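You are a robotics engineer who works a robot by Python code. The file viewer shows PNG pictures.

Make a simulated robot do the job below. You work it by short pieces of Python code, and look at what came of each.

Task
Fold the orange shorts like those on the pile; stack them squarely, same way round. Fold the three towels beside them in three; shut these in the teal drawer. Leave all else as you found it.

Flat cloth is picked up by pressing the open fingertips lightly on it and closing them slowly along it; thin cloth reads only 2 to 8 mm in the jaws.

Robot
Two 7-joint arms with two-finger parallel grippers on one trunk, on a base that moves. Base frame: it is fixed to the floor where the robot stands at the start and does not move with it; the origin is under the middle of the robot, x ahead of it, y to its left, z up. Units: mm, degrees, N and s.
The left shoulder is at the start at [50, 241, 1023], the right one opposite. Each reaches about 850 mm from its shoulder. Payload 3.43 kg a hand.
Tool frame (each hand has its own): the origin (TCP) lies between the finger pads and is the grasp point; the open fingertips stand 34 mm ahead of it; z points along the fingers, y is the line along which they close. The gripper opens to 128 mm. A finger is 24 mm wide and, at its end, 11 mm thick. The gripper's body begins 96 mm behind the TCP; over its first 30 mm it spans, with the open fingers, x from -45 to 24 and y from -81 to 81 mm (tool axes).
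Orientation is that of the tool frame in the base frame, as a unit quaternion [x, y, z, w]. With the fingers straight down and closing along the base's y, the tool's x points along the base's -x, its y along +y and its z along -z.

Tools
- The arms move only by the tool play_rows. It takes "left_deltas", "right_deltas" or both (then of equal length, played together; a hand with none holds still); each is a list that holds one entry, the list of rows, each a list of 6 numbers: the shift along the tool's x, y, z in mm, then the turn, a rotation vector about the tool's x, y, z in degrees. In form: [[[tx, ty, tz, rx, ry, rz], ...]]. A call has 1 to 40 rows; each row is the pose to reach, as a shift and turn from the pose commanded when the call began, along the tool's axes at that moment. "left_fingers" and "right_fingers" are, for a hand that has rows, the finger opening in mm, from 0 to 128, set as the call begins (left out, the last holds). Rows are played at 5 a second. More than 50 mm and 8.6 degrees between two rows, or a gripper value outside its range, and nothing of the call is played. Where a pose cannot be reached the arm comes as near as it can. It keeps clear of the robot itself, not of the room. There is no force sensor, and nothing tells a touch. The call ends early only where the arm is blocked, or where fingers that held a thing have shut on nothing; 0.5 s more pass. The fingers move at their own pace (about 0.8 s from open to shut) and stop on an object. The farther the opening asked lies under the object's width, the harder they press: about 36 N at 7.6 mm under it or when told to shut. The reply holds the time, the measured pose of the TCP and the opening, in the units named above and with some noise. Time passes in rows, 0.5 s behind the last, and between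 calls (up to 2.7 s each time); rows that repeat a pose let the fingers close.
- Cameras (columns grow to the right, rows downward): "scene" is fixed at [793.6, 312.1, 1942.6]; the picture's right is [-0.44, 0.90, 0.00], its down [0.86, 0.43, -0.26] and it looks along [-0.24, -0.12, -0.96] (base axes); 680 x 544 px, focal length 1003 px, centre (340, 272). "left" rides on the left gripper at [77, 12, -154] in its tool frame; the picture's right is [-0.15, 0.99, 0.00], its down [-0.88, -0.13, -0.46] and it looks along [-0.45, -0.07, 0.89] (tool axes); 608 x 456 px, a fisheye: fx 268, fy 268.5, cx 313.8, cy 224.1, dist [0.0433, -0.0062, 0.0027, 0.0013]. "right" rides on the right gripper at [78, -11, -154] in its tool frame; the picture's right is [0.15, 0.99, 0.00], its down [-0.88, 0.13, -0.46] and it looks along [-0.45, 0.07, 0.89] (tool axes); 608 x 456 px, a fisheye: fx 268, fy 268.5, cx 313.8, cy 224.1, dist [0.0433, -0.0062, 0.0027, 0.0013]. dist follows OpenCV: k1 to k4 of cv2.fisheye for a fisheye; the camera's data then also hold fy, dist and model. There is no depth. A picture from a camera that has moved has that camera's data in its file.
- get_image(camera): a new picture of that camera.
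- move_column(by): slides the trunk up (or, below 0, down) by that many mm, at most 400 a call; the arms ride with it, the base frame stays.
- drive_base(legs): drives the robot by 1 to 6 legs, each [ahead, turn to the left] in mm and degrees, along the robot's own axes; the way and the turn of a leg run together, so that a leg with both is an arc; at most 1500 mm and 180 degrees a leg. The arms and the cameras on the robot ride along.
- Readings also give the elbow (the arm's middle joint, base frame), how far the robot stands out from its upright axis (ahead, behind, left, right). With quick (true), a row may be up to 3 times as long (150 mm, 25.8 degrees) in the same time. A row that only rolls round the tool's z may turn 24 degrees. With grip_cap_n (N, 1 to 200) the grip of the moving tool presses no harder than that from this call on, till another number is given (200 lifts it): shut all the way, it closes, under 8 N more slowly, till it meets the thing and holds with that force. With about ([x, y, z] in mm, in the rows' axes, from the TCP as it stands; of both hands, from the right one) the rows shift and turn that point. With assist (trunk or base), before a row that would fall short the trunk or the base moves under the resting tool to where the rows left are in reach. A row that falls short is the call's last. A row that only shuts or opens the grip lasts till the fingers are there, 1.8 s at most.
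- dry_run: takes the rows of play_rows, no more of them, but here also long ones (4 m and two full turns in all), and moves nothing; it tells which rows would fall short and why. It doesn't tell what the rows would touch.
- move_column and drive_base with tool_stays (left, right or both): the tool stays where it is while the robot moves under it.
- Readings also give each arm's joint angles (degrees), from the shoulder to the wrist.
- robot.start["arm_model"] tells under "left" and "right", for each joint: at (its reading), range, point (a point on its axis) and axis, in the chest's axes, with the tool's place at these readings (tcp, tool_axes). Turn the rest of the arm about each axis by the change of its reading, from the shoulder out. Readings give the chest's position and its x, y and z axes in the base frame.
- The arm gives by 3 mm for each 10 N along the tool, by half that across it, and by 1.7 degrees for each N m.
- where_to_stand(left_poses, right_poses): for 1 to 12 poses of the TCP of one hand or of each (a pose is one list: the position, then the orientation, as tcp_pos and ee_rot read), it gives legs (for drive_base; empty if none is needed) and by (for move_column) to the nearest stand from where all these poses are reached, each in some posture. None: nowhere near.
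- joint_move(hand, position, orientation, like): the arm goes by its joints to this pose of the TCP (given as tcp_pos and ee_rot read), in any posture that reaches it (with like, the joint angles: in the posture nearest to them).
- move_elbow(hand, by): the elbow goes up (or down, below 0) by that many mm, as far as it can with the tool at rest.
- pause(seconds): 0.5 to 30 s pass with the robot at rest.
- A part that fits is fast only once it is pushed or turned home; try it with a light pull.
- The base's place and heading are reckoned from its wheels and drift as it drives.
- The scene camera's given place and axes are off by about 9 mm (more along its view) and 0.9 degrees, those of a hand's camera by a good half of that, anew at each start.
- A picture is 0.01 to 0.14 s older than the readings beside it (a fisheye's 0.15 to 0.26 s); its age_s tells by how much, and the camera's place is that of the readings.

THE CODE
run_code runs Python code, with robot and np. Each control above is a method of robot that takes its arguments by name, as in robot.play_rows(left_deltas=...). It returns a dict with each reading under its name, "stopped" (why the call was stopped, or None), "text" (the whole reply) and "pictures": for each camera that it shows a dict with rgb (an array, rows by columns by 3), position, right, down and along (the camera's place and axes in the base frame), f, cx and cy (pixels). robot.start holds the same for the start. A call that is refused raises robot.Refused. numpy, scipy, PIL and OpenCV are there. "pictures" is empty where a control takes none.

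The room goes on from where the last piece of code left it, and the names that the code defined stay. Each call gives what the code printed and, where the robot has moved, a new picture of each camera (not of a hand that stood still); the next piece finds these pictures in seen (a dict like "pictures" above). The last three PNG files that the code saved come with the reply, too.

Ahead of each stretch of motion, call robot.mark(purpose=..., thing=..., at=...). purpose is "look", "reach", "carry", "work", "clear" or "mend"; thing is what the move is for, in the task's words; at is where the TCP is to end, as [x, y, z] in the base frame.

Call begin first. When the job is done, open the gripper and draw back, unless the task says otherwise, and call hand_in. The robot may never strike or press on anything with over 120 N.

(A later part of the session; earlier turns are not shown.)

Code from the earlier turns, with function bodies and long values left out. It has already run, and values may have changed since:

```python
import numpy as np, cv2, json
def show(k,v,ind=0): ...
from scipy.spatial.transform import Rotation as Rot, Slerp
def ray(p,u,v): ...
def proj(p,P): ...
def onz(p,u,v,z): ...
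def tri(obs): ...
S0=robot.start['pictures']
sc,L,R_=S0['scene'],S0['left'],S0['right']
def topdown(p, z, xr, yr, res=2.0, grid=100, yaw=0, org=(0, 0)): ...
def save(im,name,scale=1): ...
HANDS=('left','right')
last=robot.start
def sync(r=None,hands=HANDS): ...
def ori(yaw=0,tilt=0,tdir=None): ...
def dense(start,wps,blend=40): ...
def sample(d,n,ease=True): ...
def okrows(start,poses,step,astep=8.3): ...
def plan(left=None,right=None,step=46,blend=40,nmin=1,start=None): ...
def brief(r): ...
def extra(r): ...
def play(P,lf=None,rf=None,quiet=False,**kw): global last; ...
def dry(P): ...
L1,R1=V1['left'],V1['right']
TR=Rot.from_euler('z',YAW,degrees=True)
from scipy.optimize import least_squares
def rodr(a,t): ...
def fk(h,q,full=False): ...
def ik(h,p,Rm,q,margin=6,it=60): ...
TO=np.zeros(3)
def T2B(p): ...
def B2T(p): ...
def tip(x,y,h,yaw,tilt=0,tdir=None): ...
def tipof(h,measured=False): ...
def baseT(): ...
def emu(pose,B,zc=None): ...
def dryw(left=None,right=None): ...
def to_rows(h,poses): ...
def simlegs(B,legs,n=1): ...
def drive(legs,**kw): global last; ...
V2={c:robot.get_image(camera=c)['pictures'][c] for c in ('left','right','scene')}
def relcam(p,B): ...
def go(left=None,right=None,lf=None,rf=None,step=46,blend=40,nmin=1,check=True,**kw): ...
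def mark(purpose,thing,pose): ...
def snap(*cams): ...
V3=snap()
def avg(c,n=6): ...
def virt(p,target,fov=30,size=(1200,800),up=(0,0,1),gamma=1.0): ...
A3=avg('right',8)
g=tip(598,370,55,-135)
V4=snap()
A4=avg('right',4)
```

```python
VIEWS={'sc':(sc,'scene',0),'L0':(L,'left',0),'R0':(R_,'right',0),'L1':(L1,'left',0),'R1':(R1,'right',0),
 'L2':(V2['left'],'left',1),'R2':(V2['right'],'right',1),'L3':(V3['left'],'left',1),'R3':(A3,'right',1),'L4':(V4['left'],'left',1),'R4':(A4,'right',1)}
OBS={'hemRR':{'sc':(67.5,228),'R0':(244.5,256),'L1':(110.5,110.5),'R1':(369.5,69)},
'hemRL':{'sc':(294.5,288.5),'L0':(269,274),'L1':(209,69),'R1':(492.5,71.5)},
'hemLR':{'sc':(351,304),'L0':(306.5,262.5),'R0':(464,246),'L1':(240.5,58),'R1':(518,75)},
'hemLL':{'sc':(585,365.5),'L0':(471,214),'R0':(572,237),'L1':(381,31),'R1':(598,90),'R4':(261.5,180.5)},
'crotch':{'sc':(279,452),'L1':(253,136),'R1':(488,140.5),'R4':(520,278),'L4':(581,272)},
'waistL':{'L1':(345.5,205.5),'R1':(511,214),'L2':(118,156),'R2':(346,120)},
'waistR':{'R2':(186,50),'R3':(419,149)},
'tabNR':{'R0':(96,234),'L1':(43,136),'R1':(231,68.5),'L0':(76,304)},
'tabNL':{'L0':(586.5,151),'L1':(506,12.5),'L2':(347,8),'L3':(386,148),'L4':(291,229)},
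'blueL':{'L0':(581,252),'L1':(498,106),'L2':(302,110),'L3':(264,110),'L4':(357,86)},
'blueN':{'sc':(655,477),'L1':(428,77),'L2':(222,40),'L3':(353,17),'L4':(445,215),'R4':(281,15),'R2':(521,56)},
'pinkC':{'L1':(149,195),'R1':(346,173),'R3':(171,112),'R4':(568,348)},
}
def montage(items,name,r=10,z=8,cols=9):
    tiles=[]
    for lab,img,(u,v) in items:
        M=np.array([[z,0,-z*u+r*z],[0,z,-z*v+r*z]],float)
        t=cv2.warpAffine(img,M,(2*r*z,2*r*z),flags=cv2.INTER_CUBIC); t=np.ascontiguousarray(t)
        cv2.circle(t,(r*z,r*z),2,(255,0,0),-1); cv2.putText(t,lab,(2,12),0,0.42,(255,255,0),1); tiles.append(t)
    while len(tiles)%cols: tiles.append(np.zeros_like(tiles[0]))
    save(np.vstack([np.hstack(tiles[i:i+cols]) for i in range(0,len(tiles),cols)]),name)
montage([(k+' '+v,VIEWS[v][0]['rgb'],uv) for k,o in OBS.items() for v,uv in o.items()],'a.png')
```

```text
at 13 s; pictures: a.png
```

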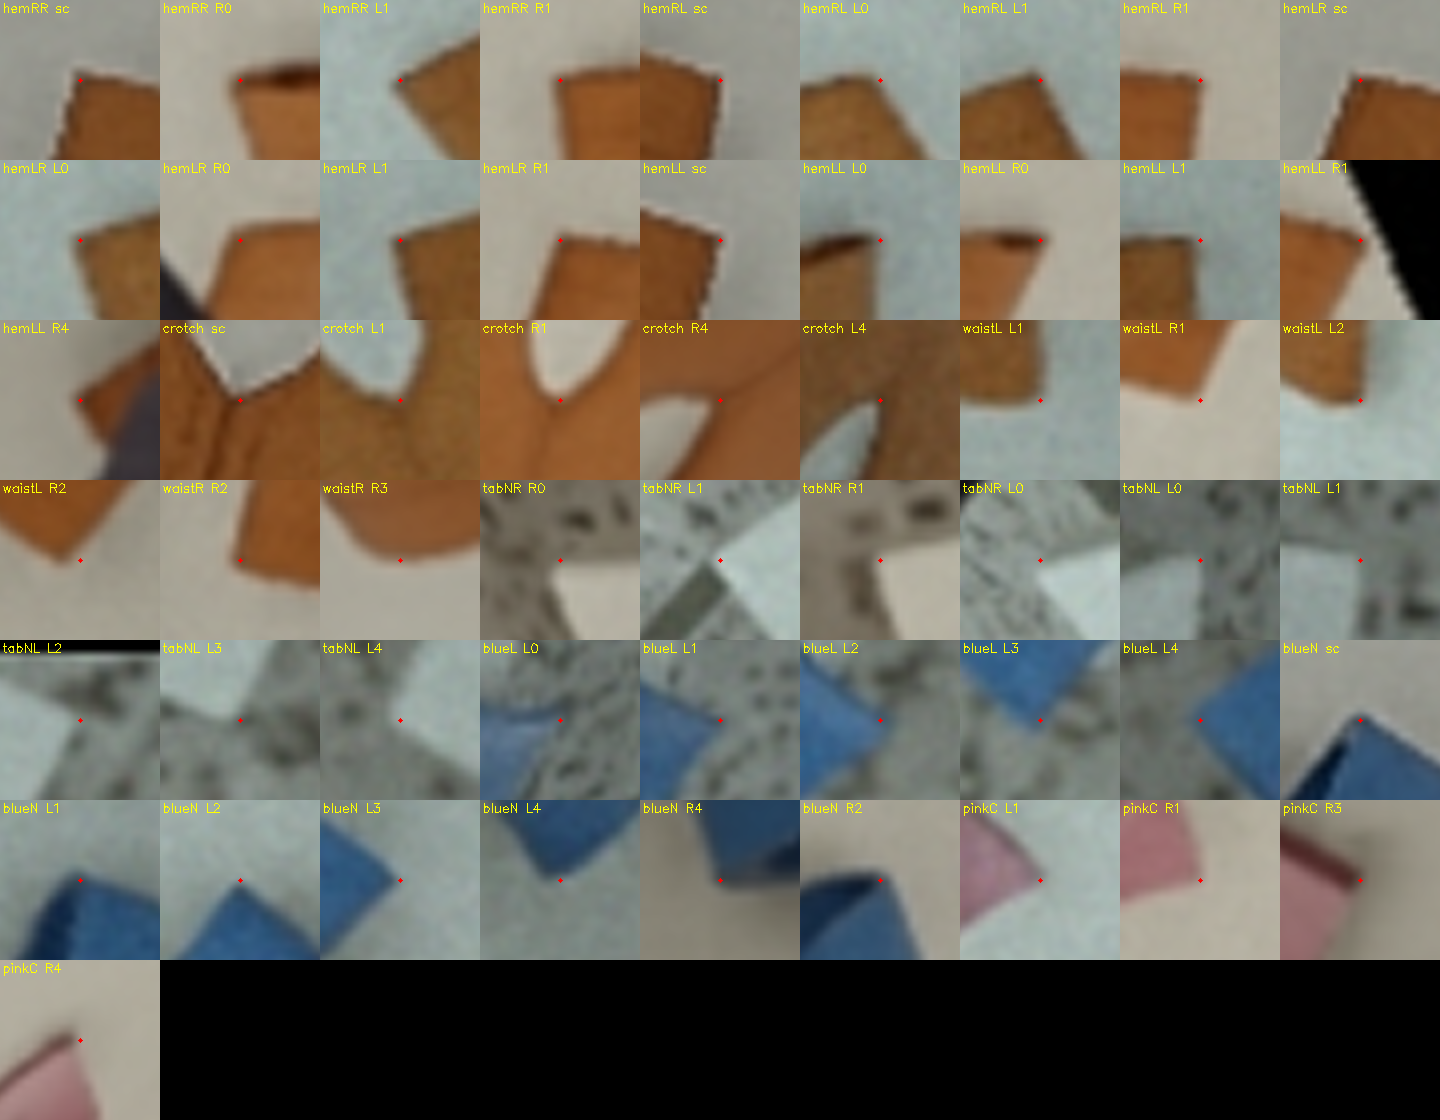

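```python
corr={'hemRR':[(-4,-9),(-10,-5),(-8,0),(-8,-7)],'hemRL':[(4,-3),(-12,-6),(-2,-9),(3,-7)],'hemLR':[(-4,-7),(-7,-3),(-4,-12),(-8,-3),(-3,-8)],
'hemLL':[(2,-5),(-2,-6),(8,-4),(-6,-4),(7,0),(-5,-2)],'crotch':[(-2,-2),(-3,-2),(-2,0),(-6,0),(-3,-1)],'waistL':[(4,3),(-3,2),(3,3),(-15,3)],'waistR':[(-8,3),(-10,3)],
'tabNR':[(-10,6),(-4,0),(-7,-2),(-3,6)],'tabNL':[(2,-6),(0,-6),(-2,-3),(-7,3),(-12,-3)],'blueL':[(4,-10),(3,0),(14,4),(-5,14),(-9,-2)],
'blueN':[(0,-9),(-4,-8),(0,1),(-3,0),(-10,2),(-3,6),(3,-7)],'pinkC':[(4,0),(3,0),(2,0),(-5,-8)]}
OB={k:{v:(uv[0]+c[0]/8,uv[1]+c[1]/8) for (v,uv),c in zip(o.items(),corr[k])} for k,o in OBS.items()}
FT={'right':[(230.5,171),(229.5,199),(394,195),(388,220)],'left':[(228,206),(234,231),(395,182),(395,208)]}
it=[]
for h,v in (('right','R1'),('right','R3'),('left','L1'),('left','L3')):
    it+=[(v+str(i),VIEWS[v][0]['rgb'],uv) for i,uv in enumerate(FT[h])]
montage(it,'a.png',r=14,z=10,cols=4)
```

```text
at 13 s; pictures: a.png
```

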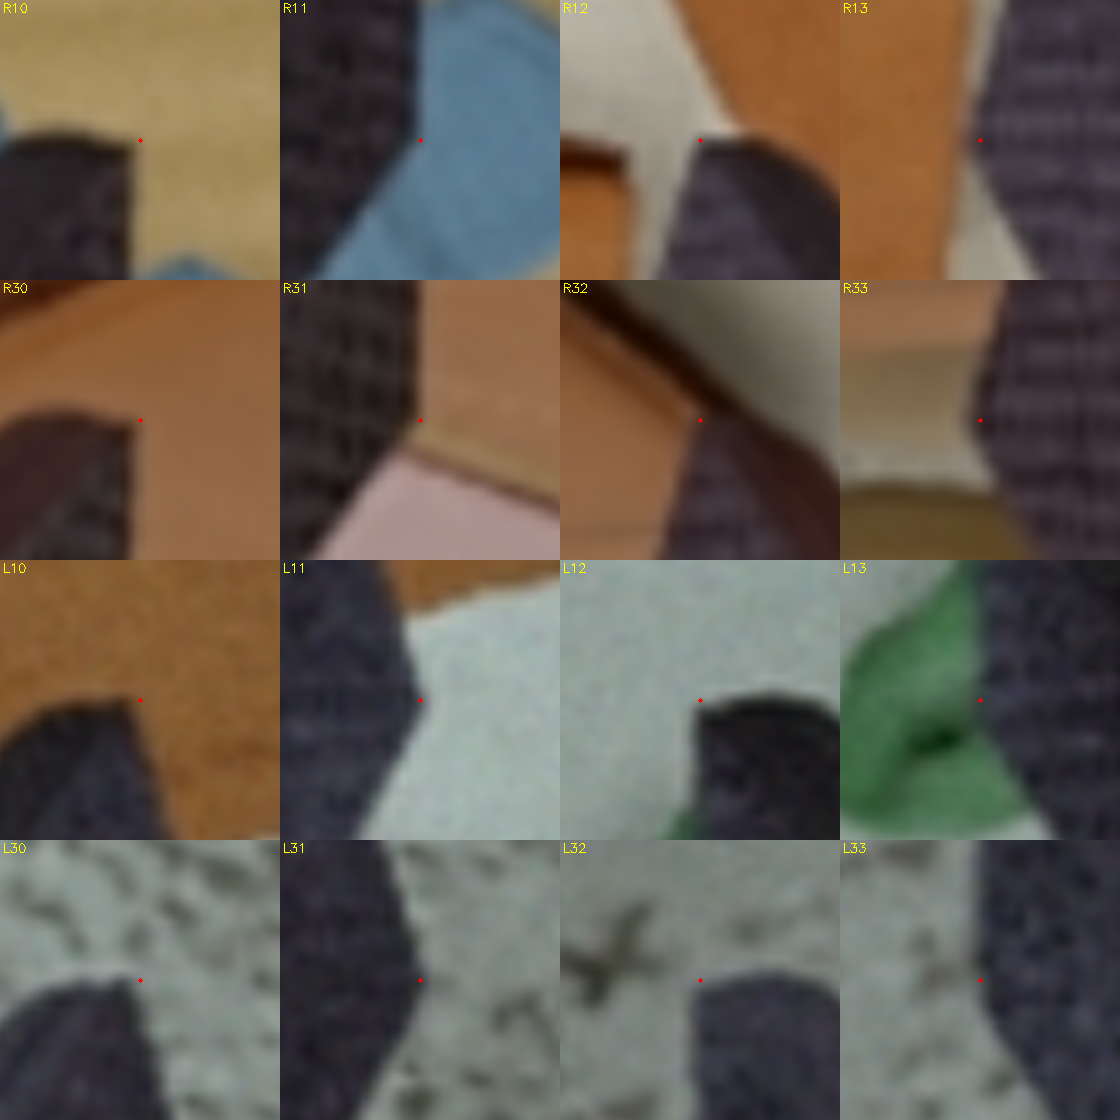

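```python
FT={'right':[(229.8,171.2),(229.3,199.3),(393.8,195),(386.6,220.8)],'left':[(227,205.8),(234.3,231.8),(394.3,182.8),(394.8,210.5)]}
# nominal mounts in the tool frame, from the pictures' data and the readings
def mount_from(p,pos,quat):
    R=Rot.from_quat(quat); q=dict(p); q['position']=R.inv().apply(np.array(p['position'])-pos)
    for k in ('right','down','along'): q[k]=R.inv().apply(p[k])
    return q
MNT={'right':mount_from(A4,np.array(last['right_tcp_pos']),last['right_ee_rot']),'left':mount_from(V4['left'],np.array(last['left_tcp_pos']),last['left_ee_rot'])}
for h in HANDS:
    m2=mount_from(S0[h],np.array(robot.start[h+'_tcp_pos']),robot.start[h+'_ee_rot'])
    with np.printoptions(precision=3): print(h,MNT[h]['position'],MNT[h]['along'],m2['position'],m2['along'])
def camfix(p,c):
    A=np.array([p['right'],p['down'],p['along']],float).T
    q=dict(p); q['position']=np.array(p['position'],float)+A@c[:3]
    A2=A@Rot.from_rotvec(np.radians(c[3:6])).as_matrix()
    q['right'],q['down'],q['along']=A2.T
    return q
def rigid(P,s):  # true world -> odometry frame of a stand
    return Rot.from_euler('z',s[2],degrees=True).apply(P)+[s[0],s[1],0]
names=list(OB)
X0=np.array([tri([(VIEWS[v][0],*uv) for v,uv in OB[k].items()])[0] for k in names])
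def unpack(x): return {'scene':x[0:6],'left':x[6:12],'right':x[12:18]},x[18:21],x[21:23],x[23:].reshape(-1,3)
def res(x):
    C,s,w,X=unpack(x); r=[]
    for k,P in zip(names,X):
        for v,uv in OB[k].items():
            p,c,st=VIEWS[v]; Q=rigid(P,s) if st else P
            r+=list((proj(camfix(p,C[c]),Q)[0]-uv)/0.6)
    for h in HANDS:
        pts=np.array([[w[0],-64,34+w[1]],[-w[0],-64,34+w[1]],[w[0],64,34+w[1]],[-w[0],64,34+w[1]]])
        r+=list((proj(camfix(MNT[h],C[h]),pts)-FT[h]).ravel()/0.6)
        r+=list(C[h][:3]/3)+list(C[h][3:]/0.4)
    r+=list(C['scene'][:3]/[5,5,9])+list(C['scene'][3:]/0.6)+list(s/[20,20,2])+[w[1]/1.0]
    return np.array(r)
sol=least_squares(res,np.r_[np.zeros(21),12,0,X0.ravel()],loss='soft_l1')
CAL,s1,w,X=unpack(sol.x)
with np.printoptions(precision=2):
    print(CAL,s1,w,'rms',np.sqrt(np.mean(res(sol.x)**2)))
    cov=np.linalg.inv(sol.jac.T@sol.jac); sd=np.sqrt(np.diag(cov)); print(sd[:23])
for k,P,e in zip(names,X,sd[23:].reshape(-1,3)): print(k,B2T(P),e,'now',B2T(rigid(P,s1)))
```

```text
left [  77.803   11.515 -154.193] [-0.451 -0.066  0.89 ] [  77.176   11.854 -154.1  ] [-0.45  -0.068  0.89 ]
right [  77.99   -11.587 -152.855] [-0.451  0.066  0.89 ] [  77.522  -10.54  -152.622] [-0.451  0.065  0.89 ]
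{'scene': array([-1.25, -1.33, -9.43,  0.06,  0.58, -0.01]), 'left': array([ 2.65, -0.36, -0.25,  0.47, -0.16, -0.  ]), 'right': array([ 0.3 ,  9.78, -6.42,  0.5 ,  0.5 ,  0.14])} [0.63 3.13 0.99] [11.41 -3.52] rms 0.8584410732909039
[4.78 4.76 2.88 0.24 0.22 0.16 0.48 0.7  1.22 0.1  0.09 0.07 0.59 0.88 1.21 0.15 0.13 0.08 1.38 1.85 0.13 0.2  1.43]
hemRR [ 565.1 -248.9  800.7] [1.4 1.1 2.4] now [ 570.5 -236.2  800.7]
hemRL [565.5  35.1 800.8] [1.  0.9 2.2] now [566.   47.8 800.8]
hemLR [565.3 103.9 800.2] [0.9 0.8 2.2] now [564.7 116.6 800.2]
hemLL [565.9 385.7 806.3] [0.8 1.  2.1] now [560.3 398.3 806.3]
crotch [754.7  70.3 801.9] [1.1 1.  2.1] now [754.6  86.3 801.9]
waistL [1044.   262.2  812.4] [2.9 2.  3.6] now [1040.5  283.2  812.4]
waistR [1040.1 -123.8  812.6] [3.7 1.7 2.4] now [1043.3 -102.8  812.6]
tabNR [ 526.9 -546.   788.9] [2.1 2.3 3.2] now [ 537.4 -533.8  788.9]
tabNL [528.4 676.4 799.2] [1.2 1.6 2.6] now [517.9 688.4 799.2]
blueL [765.4 694.2 809.4] [1.6 1.5 2.9] now [754.5 710.2 809.4]
blueN [671.  483.  819.4] [1.1 1.2 1.9] now [663.8 497.4 819.4]
pinkC [ 854.2 -315.2  800.1] [2.1 1.9 1.9] now [ 860.8 -297.5  800.1]
at 13 s; pictures: none, as the robot has not moved
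```

```python
def fx(p,c): return camfix(p,CAL[c])
print(B2T(onz(fx(A4,'right'),*OB['hemLL']['R4'],803)), B2T(onz(A4,*OB['hemLL']['R4'],803)))
ZT=796.0
g=tip(560+26,398-29,0,-137)
mark('reach','the orange shorts: hem corner',g)
go(right=[tip(560+27,398-29,25,-137),g],rf=50,step=20)
print(tipof('right',True))
```

```text
[559.2 398.  803. ] [562.7 403.8 803. ]
  >> right joints allow a turn about the tool's z of: [100.0, -240.0]
t=14.1 stopped=None base=[275.3, 172.2, 37.2] chest=[275.0, 172.5, 1023.6]
  left: [469.0, 788.7, 1034.0] err=[ 0.2 -1.   0.5] ang=0.2 open=59.9 q=[139.6, 45.0, -125.6, 73.2, -65.9, 94.6, 31.6] elb=[172.0, 657.0, 1192.0]
  right: [505.7, 475.5, 835.9] err=[0.9 1.5 5.9] ang=0.3 open=50.1 q=[115.9, -7.0, -107.4, 87.1, -61.8, 72.6, 68.8] elb=[648.0, 222.0, 1152.0]
[587.  370.4   5.9]
at 14 s; pictures: scene, right
```

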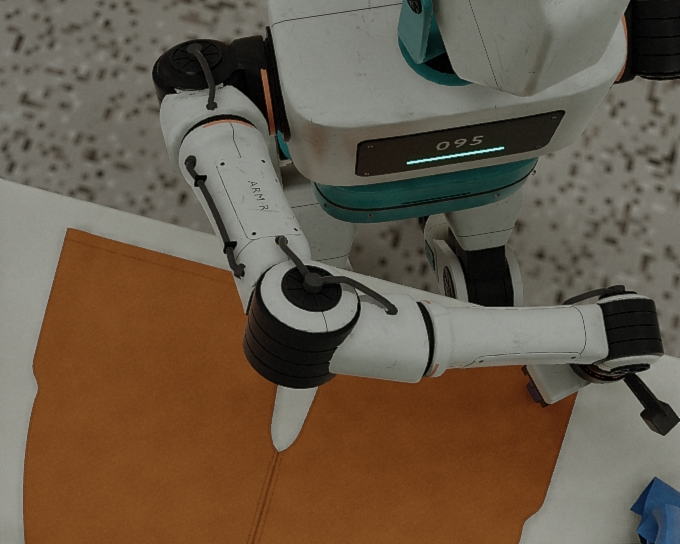

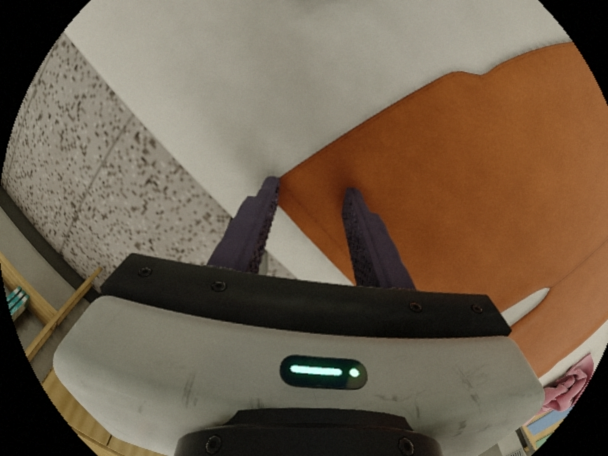

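```python
ZT=800.0
g=tip(586,369,-0.5,-137)
r=play({'right':[g]*5},rf=0,grip_cap_n=7.5)
print(r['text'])
A5=avg('right',3)
save(A5['rgb'][110:300,200:440],'a.png',5)
```

```text
>> right joints allow a turn about the tool's z of: [100.0, -240.0]
t=15.8 stopped=None base=[275.3, 172.2, 37.2] chest=[275.1, 172.8, 1023.3]
  left: [469.0, 789.0, 1033.8] err=[ 0.2 -0.7  0.3] ang=0.2 open=59.9 q=[139.6, 44.9, -125.5, 73.1, -65.9, 94.6, 31.6] elb=[172.0, 657.0, 1192.0]
  right: [505.3, 475.0, 836.1] err=[0.5 1.  2.6] ang=0.3 open=37.1 q=[116.1, -6.9, -107.4, 87.5, -62.0, 72.5, 69.0] elb=[648.0, 222.0, 1153.0]
t: 15.8
left_tcp_pos: [469.0, 789.0, 1033.8]
left_ee_rot: [0.907, 0.412, 0.074, -0.047]
left_opening: 59.9
left_joint angles: [139.6, 44.9, -125.5, 73.1, -65.9, 94.6, 31.6]
left_elbow: [172.0, 657.0, 1192.0]
right_tcp_pos: [505.3, 475.0, 836.1]
right_ee_rot: [0.891, 0.454, 0.001, -0.002]
right_opening: 37.1
right_joint angles: [116.1, -6.9, -107.4, 87.5, -62.0, 72.5, 69.0]
right_elbow: [648.0, 222.0, 1153.0]
right joints allow a turn about the tool's z of: [100.0, -240.0]
trunk travel left (down, up): [-194.0, 207.0]
robot x, y, heading: [275.3, 172.2, 37.2]
stands out: [590.0, 280.0, 520.0, 300.0]
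chest position: [275.1, 172.8, 1023.3]
chest axes: [[0.7988, 0.6016, 0.0003], [-0.6016, 0.7988, 0.0002], [-0.0002, -0.0003, 1.0]]
at 16 s; pictures: scene, right, a.png
```

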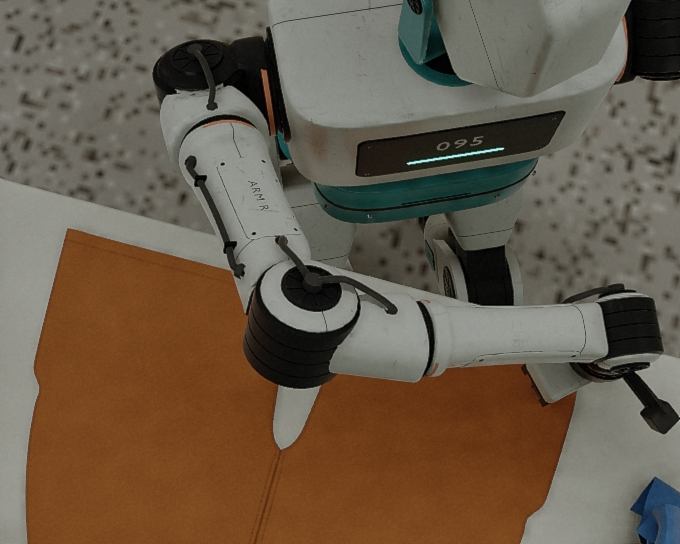

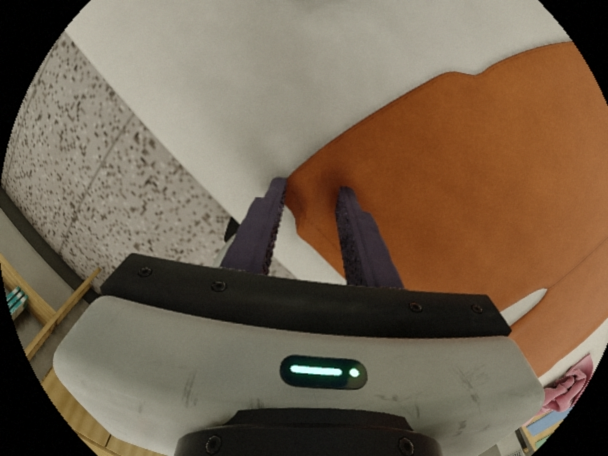

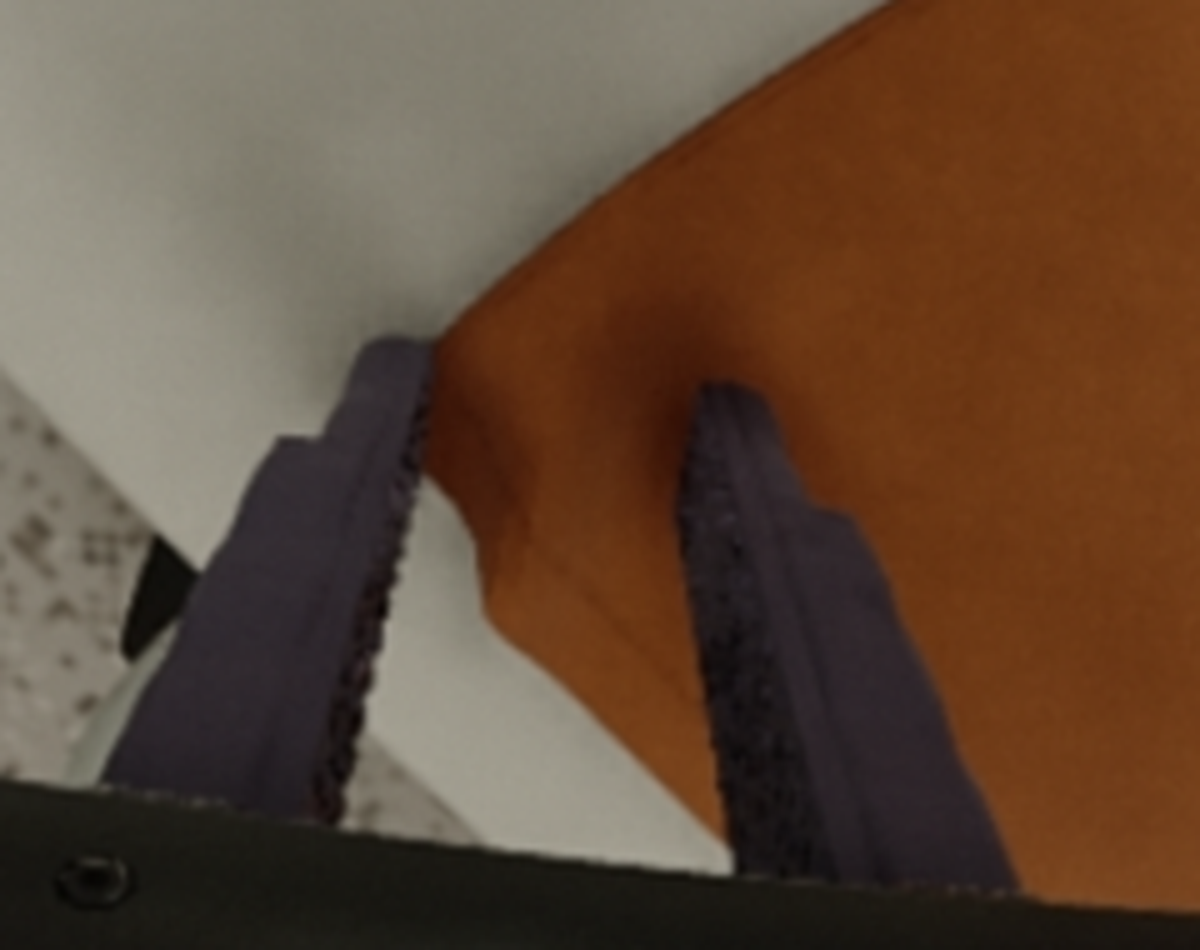

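```python
r=play({'right':[g]*4},rf=0,grip_cap_n=30)
A5=avg('right',3)
save(A5['rgb'][110:300,200:440],'a.png',5)
```

```text
>> right joints allow a turn about the tool's z of: [100.0, -240.0]
t=17.1 stopped=None base=[275.3, 172.3, 37.2] chest=[275.1, 172.9, 1023.3]
  left: [469.0, 789.1, 1033.7] err=[ 0.2 -0.6  0.2] ang=0.2 open=59.9 q=[139.6, 44.9, -125.5, 73.1, -65.9, 94.6, 31.6] elb=[172.0, 657.0, 1192.0]
  right: [505.4, 474.6, 836.1] err=[0.6 0.6 2.6] ang=0.4 open=2.5 q=[116.3, -6.9, -107.4, 87.7, -62.0, 72.4, 69.4] elb=[647.0, 222.0, 1153.0]
at 17 s; pictures: scene, right, a.png
```

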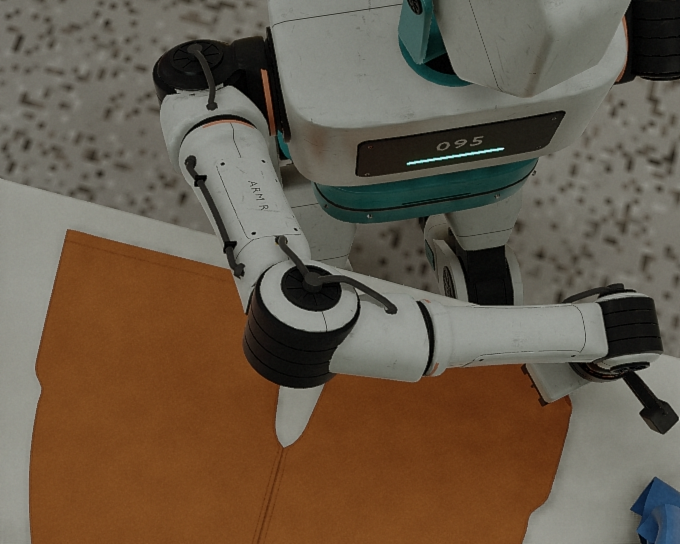

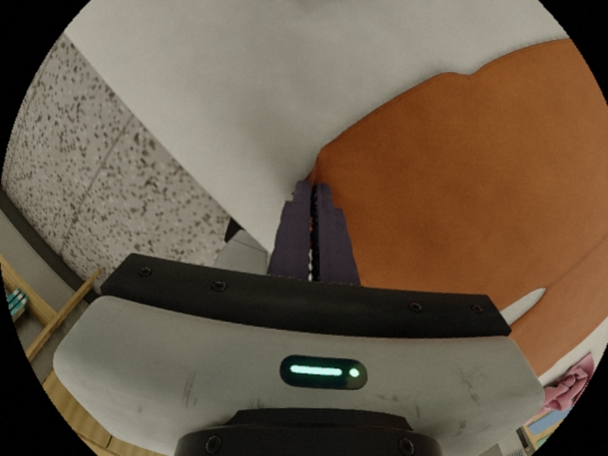

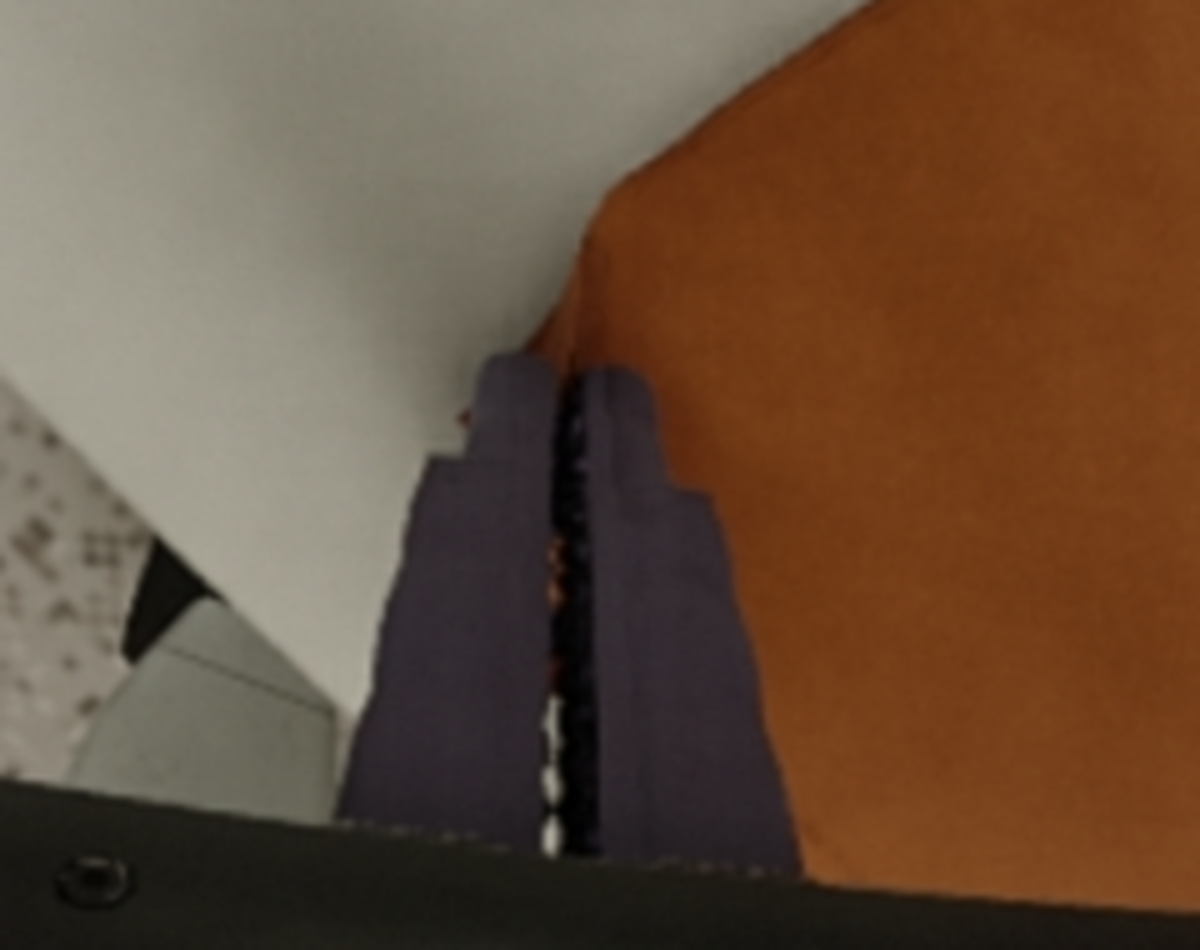

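```python
g=tip(625,160,150,-170)
mark('work','the orange shorts: fold leg on leg',g)
go(right=[tip(588,352,55,-140),tip(600,280,125,-152),g],step=32,grip_cap_n=60)
V6=snap()
```

```text
>> right joints allow a turn about the tool's z of: [100.0, -280.0]
t=19.8 stopped=None base=[275.3, 172.3, 37.2] chest=[275.2, 173.1, 1022.2]
  left: [469.1, 789.4, 1033.6] err=[ 0.3 -0.3  0.1] ang=0.2 open=59.9 q=[139.6, 44.8, -125.5, 72.9, -65.8, 94.8, 31.5] elb=[172.0, 657.0, 1191.0]
  right: [583.4, 276.4, 984.2] err=[0.4 0.1 0.2] ang=0.3 open=2.3 q=[140.5, 32.7, -104.4, 116.8, -46.0, 85.7, 92.9] elb=[692.0, -4.0, 1228.0]
at 20 s; pictures: scene, right
```

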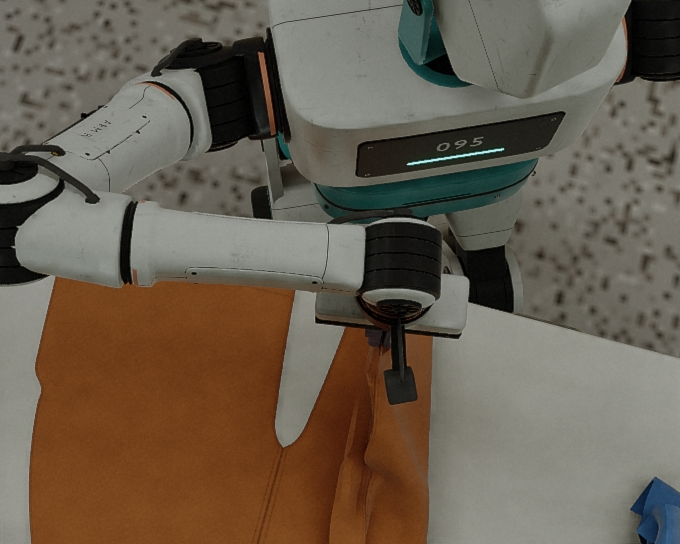

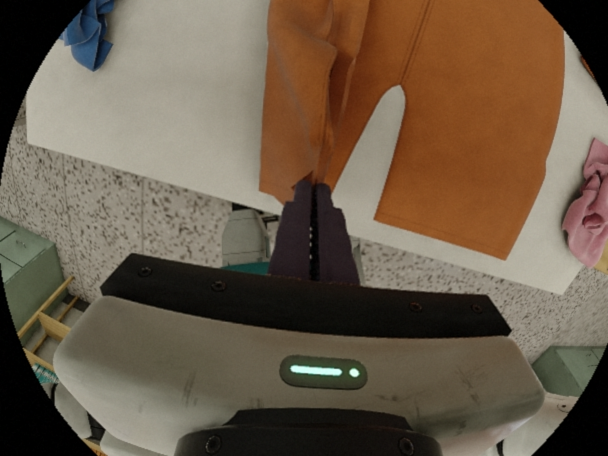

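```python
mark('reach','the orange shorts: waist corner',T2B([930,300,1040]))
r=drive([(0,-43)],tool_stays='right')
print(tipof('left'),tipof('right'))
V7=snap()
save(V7['left']['rgb'][0:330],'a.png',2.4)
```

```text
t=26.4 stopped=None base=[274.9, 175.1, -5.5] chest=[274.8, 172.8, 1022.9]
  left: [833.8, 496.9, 1033.4] err=[0. 0. 0.] ang=0.0 open=59.9 q=[139.1, 45.0, -124.7, 72.9, -66.4, 95.2, 31.8] elb=[526.0, 600.0, 1190.0]
  right: [581.9, 279.5, 983.8] err=[0. 0. 0.] ang=0.0 open=2.3 q=[130.5, -10.6, -91.9, 80.6, -49.0, 87.9, 62.8] elb=[537.0, -18.0, 1218.0]
baseT [303.3 119.4 -16.5]
[919.2 329.1 199.9] [624.4 163.3 149.8]
at 26 s; pictures: scene, right, left, a.png
```

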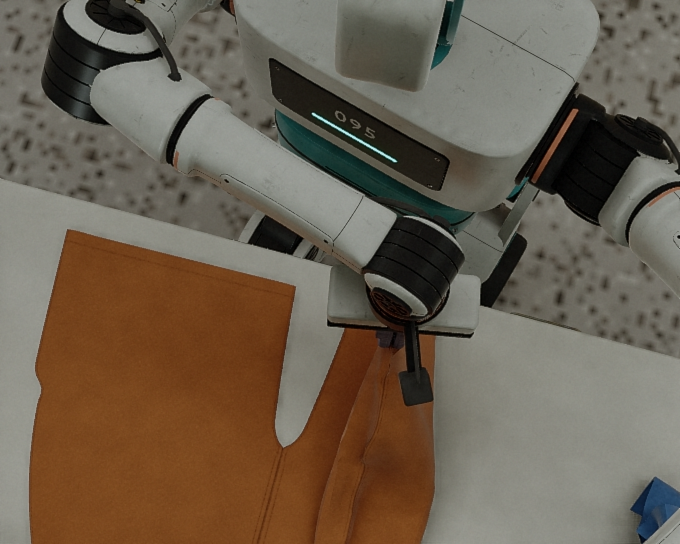

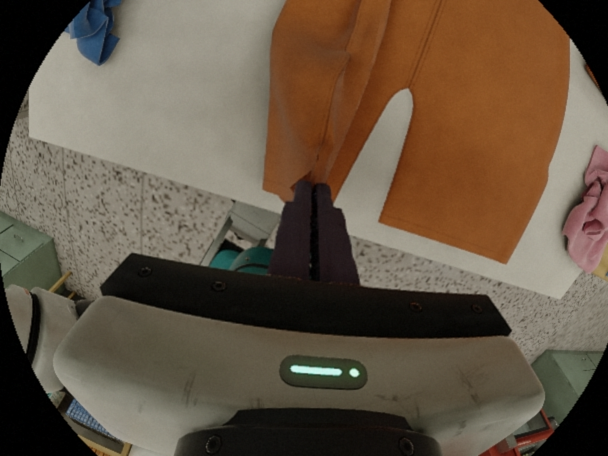

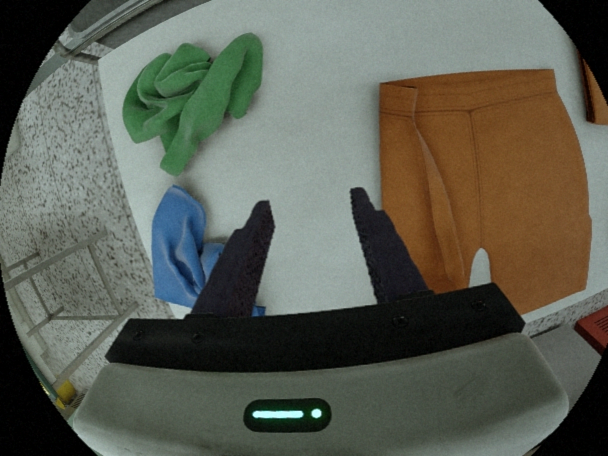

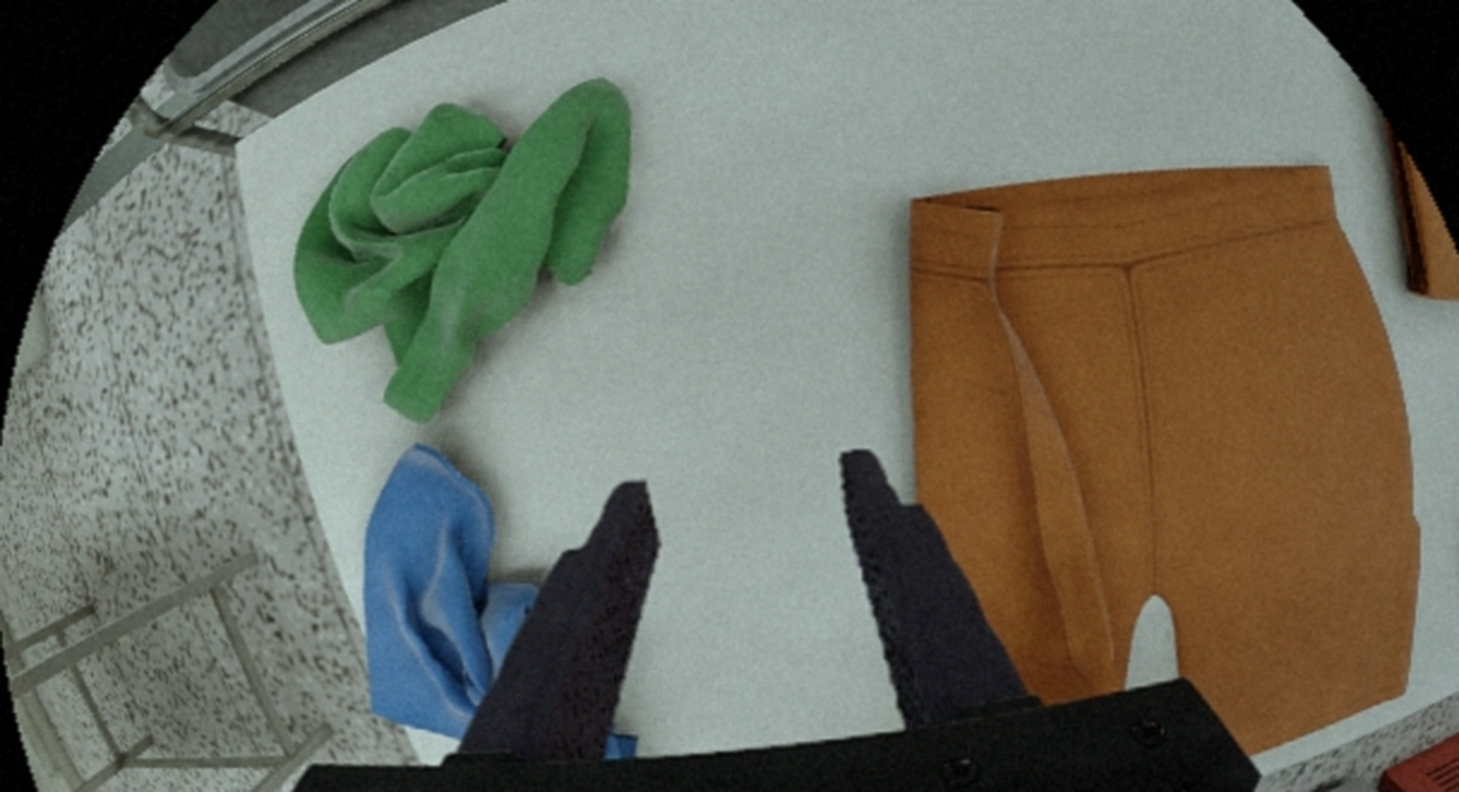

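```python
def td(p,c,h,xr,yr,res=0.8,grid=50):
    return topdown(fx(p,c) if c else p,ZT+h,xr,yr,res,grid,np.degrees(TR.as_rotvec()[2]),TO[:2])
A7=avg('left',6)
save(td(A7,'left',3,(520,1150),(-300,400),0.65),'a.png')
save(td(V7['right'],'right',3,(500,900),(-300,400),0.65),'b.png')
save(virt(fx(A7,'left'),T2B([980,190,820]),50,(1200,900),gamma=0.8)['rgb'],'c.png')
```

```text
at 26 s; pictures: a.png, b.png, c.png
```

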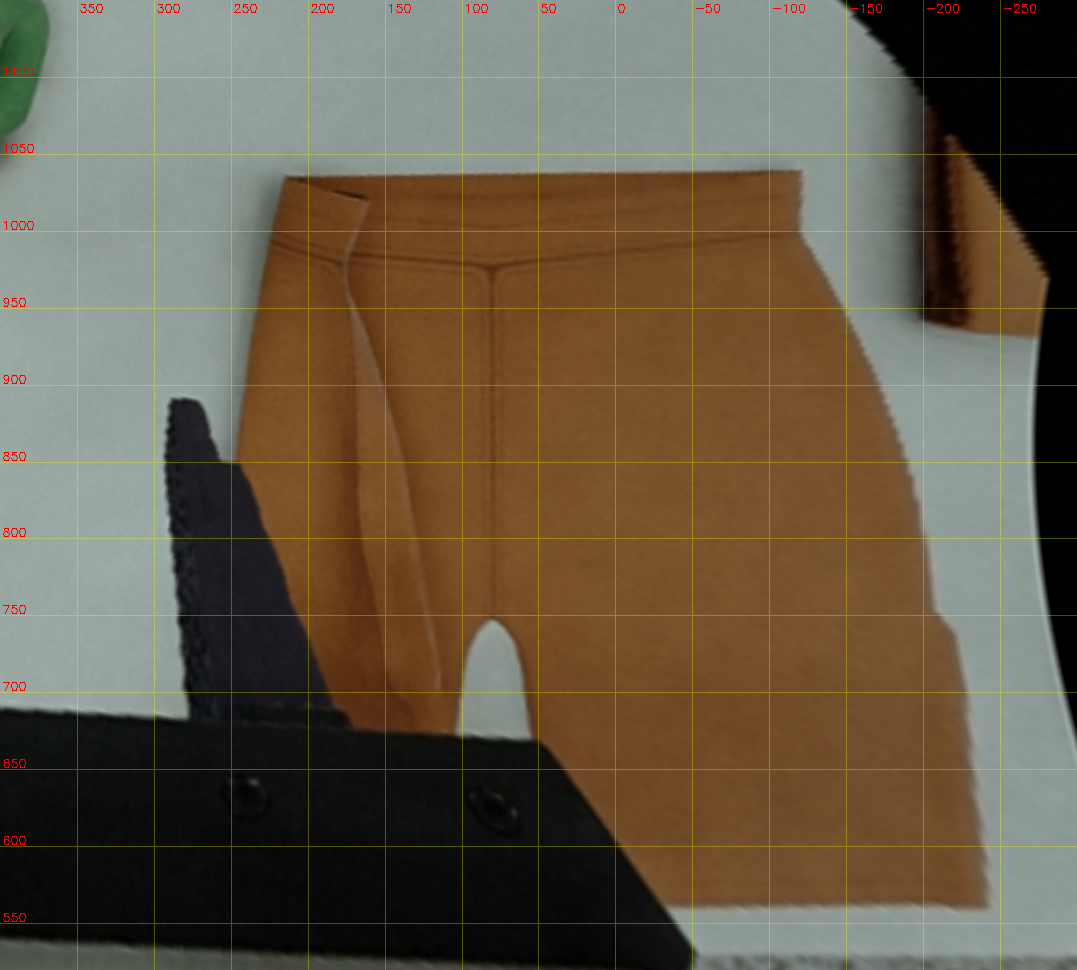

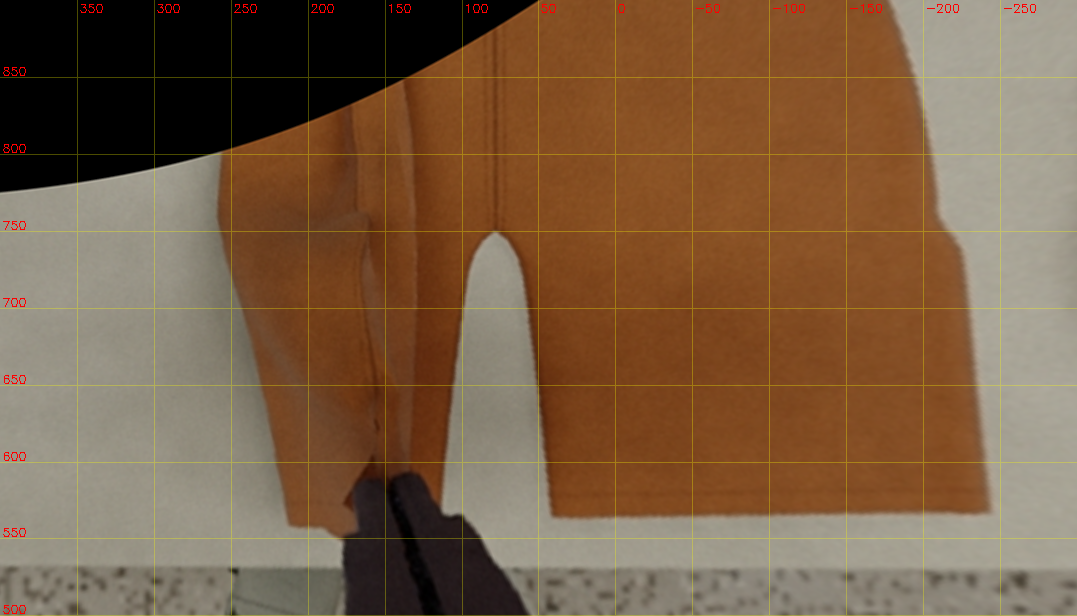

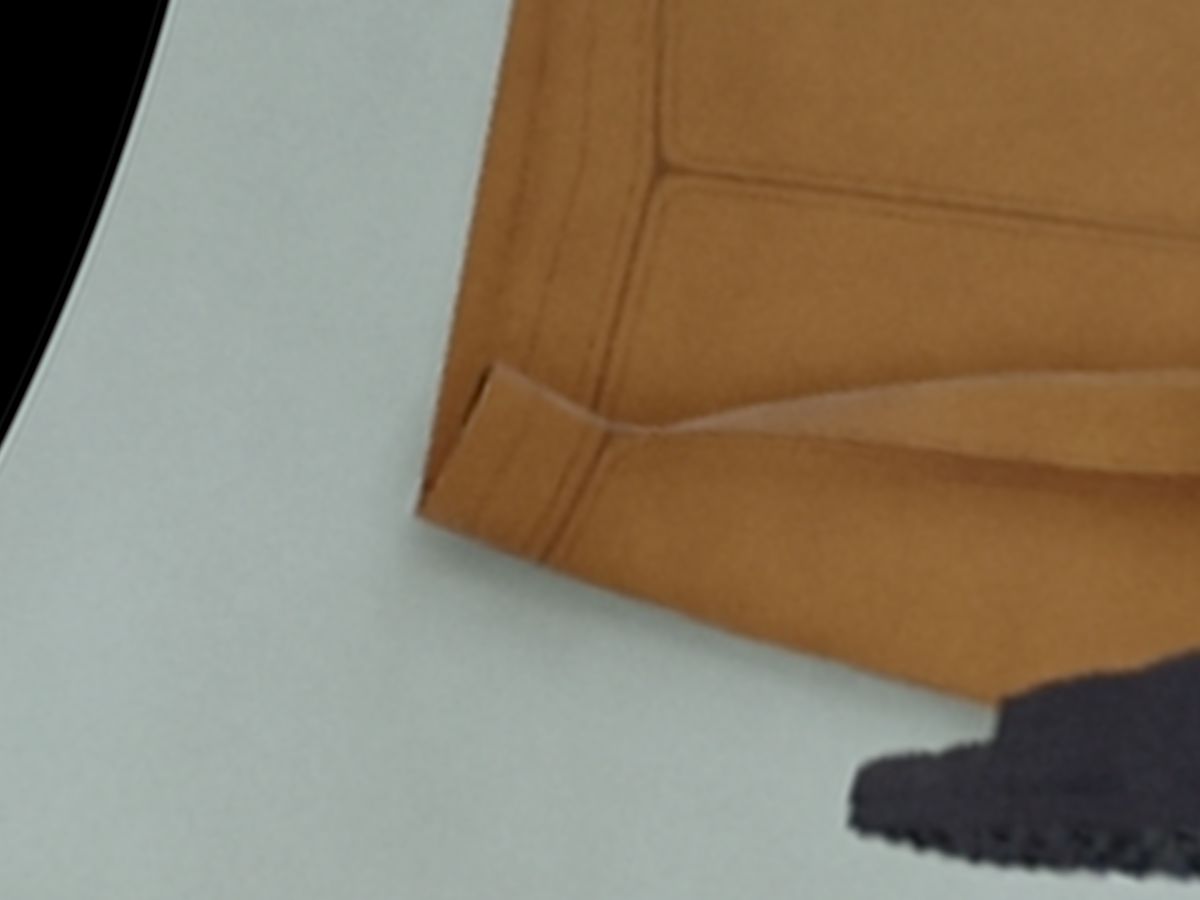

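```python
g=tip(1000,178,65,178,12,0)
mark('reach','the orange shorts: waist corner',g)
go(left=[g],lf=46)
A8=avg('left',6)
save(virt(fx(A8,'left'),T2B([980,180,820]),60,(1100,1000),up=T2B([1,0,0]),gamma=0.8)['rgb'],'a.png')
save(virt(fx(A7,'left'),T2B([980,180,820]),45,(1100,1000),up=T2B([1,0,0]),gamma=0.8)['rgb'],'b.png')
```

```text
>> left joints allow a turn about the tool's z of: [210.0, -130.0]
t=28.4 stopped=None base=[274.9, 175.1, -5.5] chest=[274.9, 172.8, 1022.9]
  left: [941.0, 364.0, 898.1] err=[ 0.3 -0.2 -0.2] ang=0.2 open=45.9 q=[115.1, 23.5, -122.0, 55.7, -67.3, 77.7, 40.4] elb=[625.0, 490.0, 1137.0]
  right: [582.0, 279.4, 983.8] err=[ 0.1 -0.1  0. ] ang=0.0 open=2.3 q=[130.5, -10.6, -91.9, 80.6, -49.0, 87.9, 62.9] elb=[537.0, -18.0, 1218.0]
at 28 s; pictures: scene, left, a.png, b.png
```

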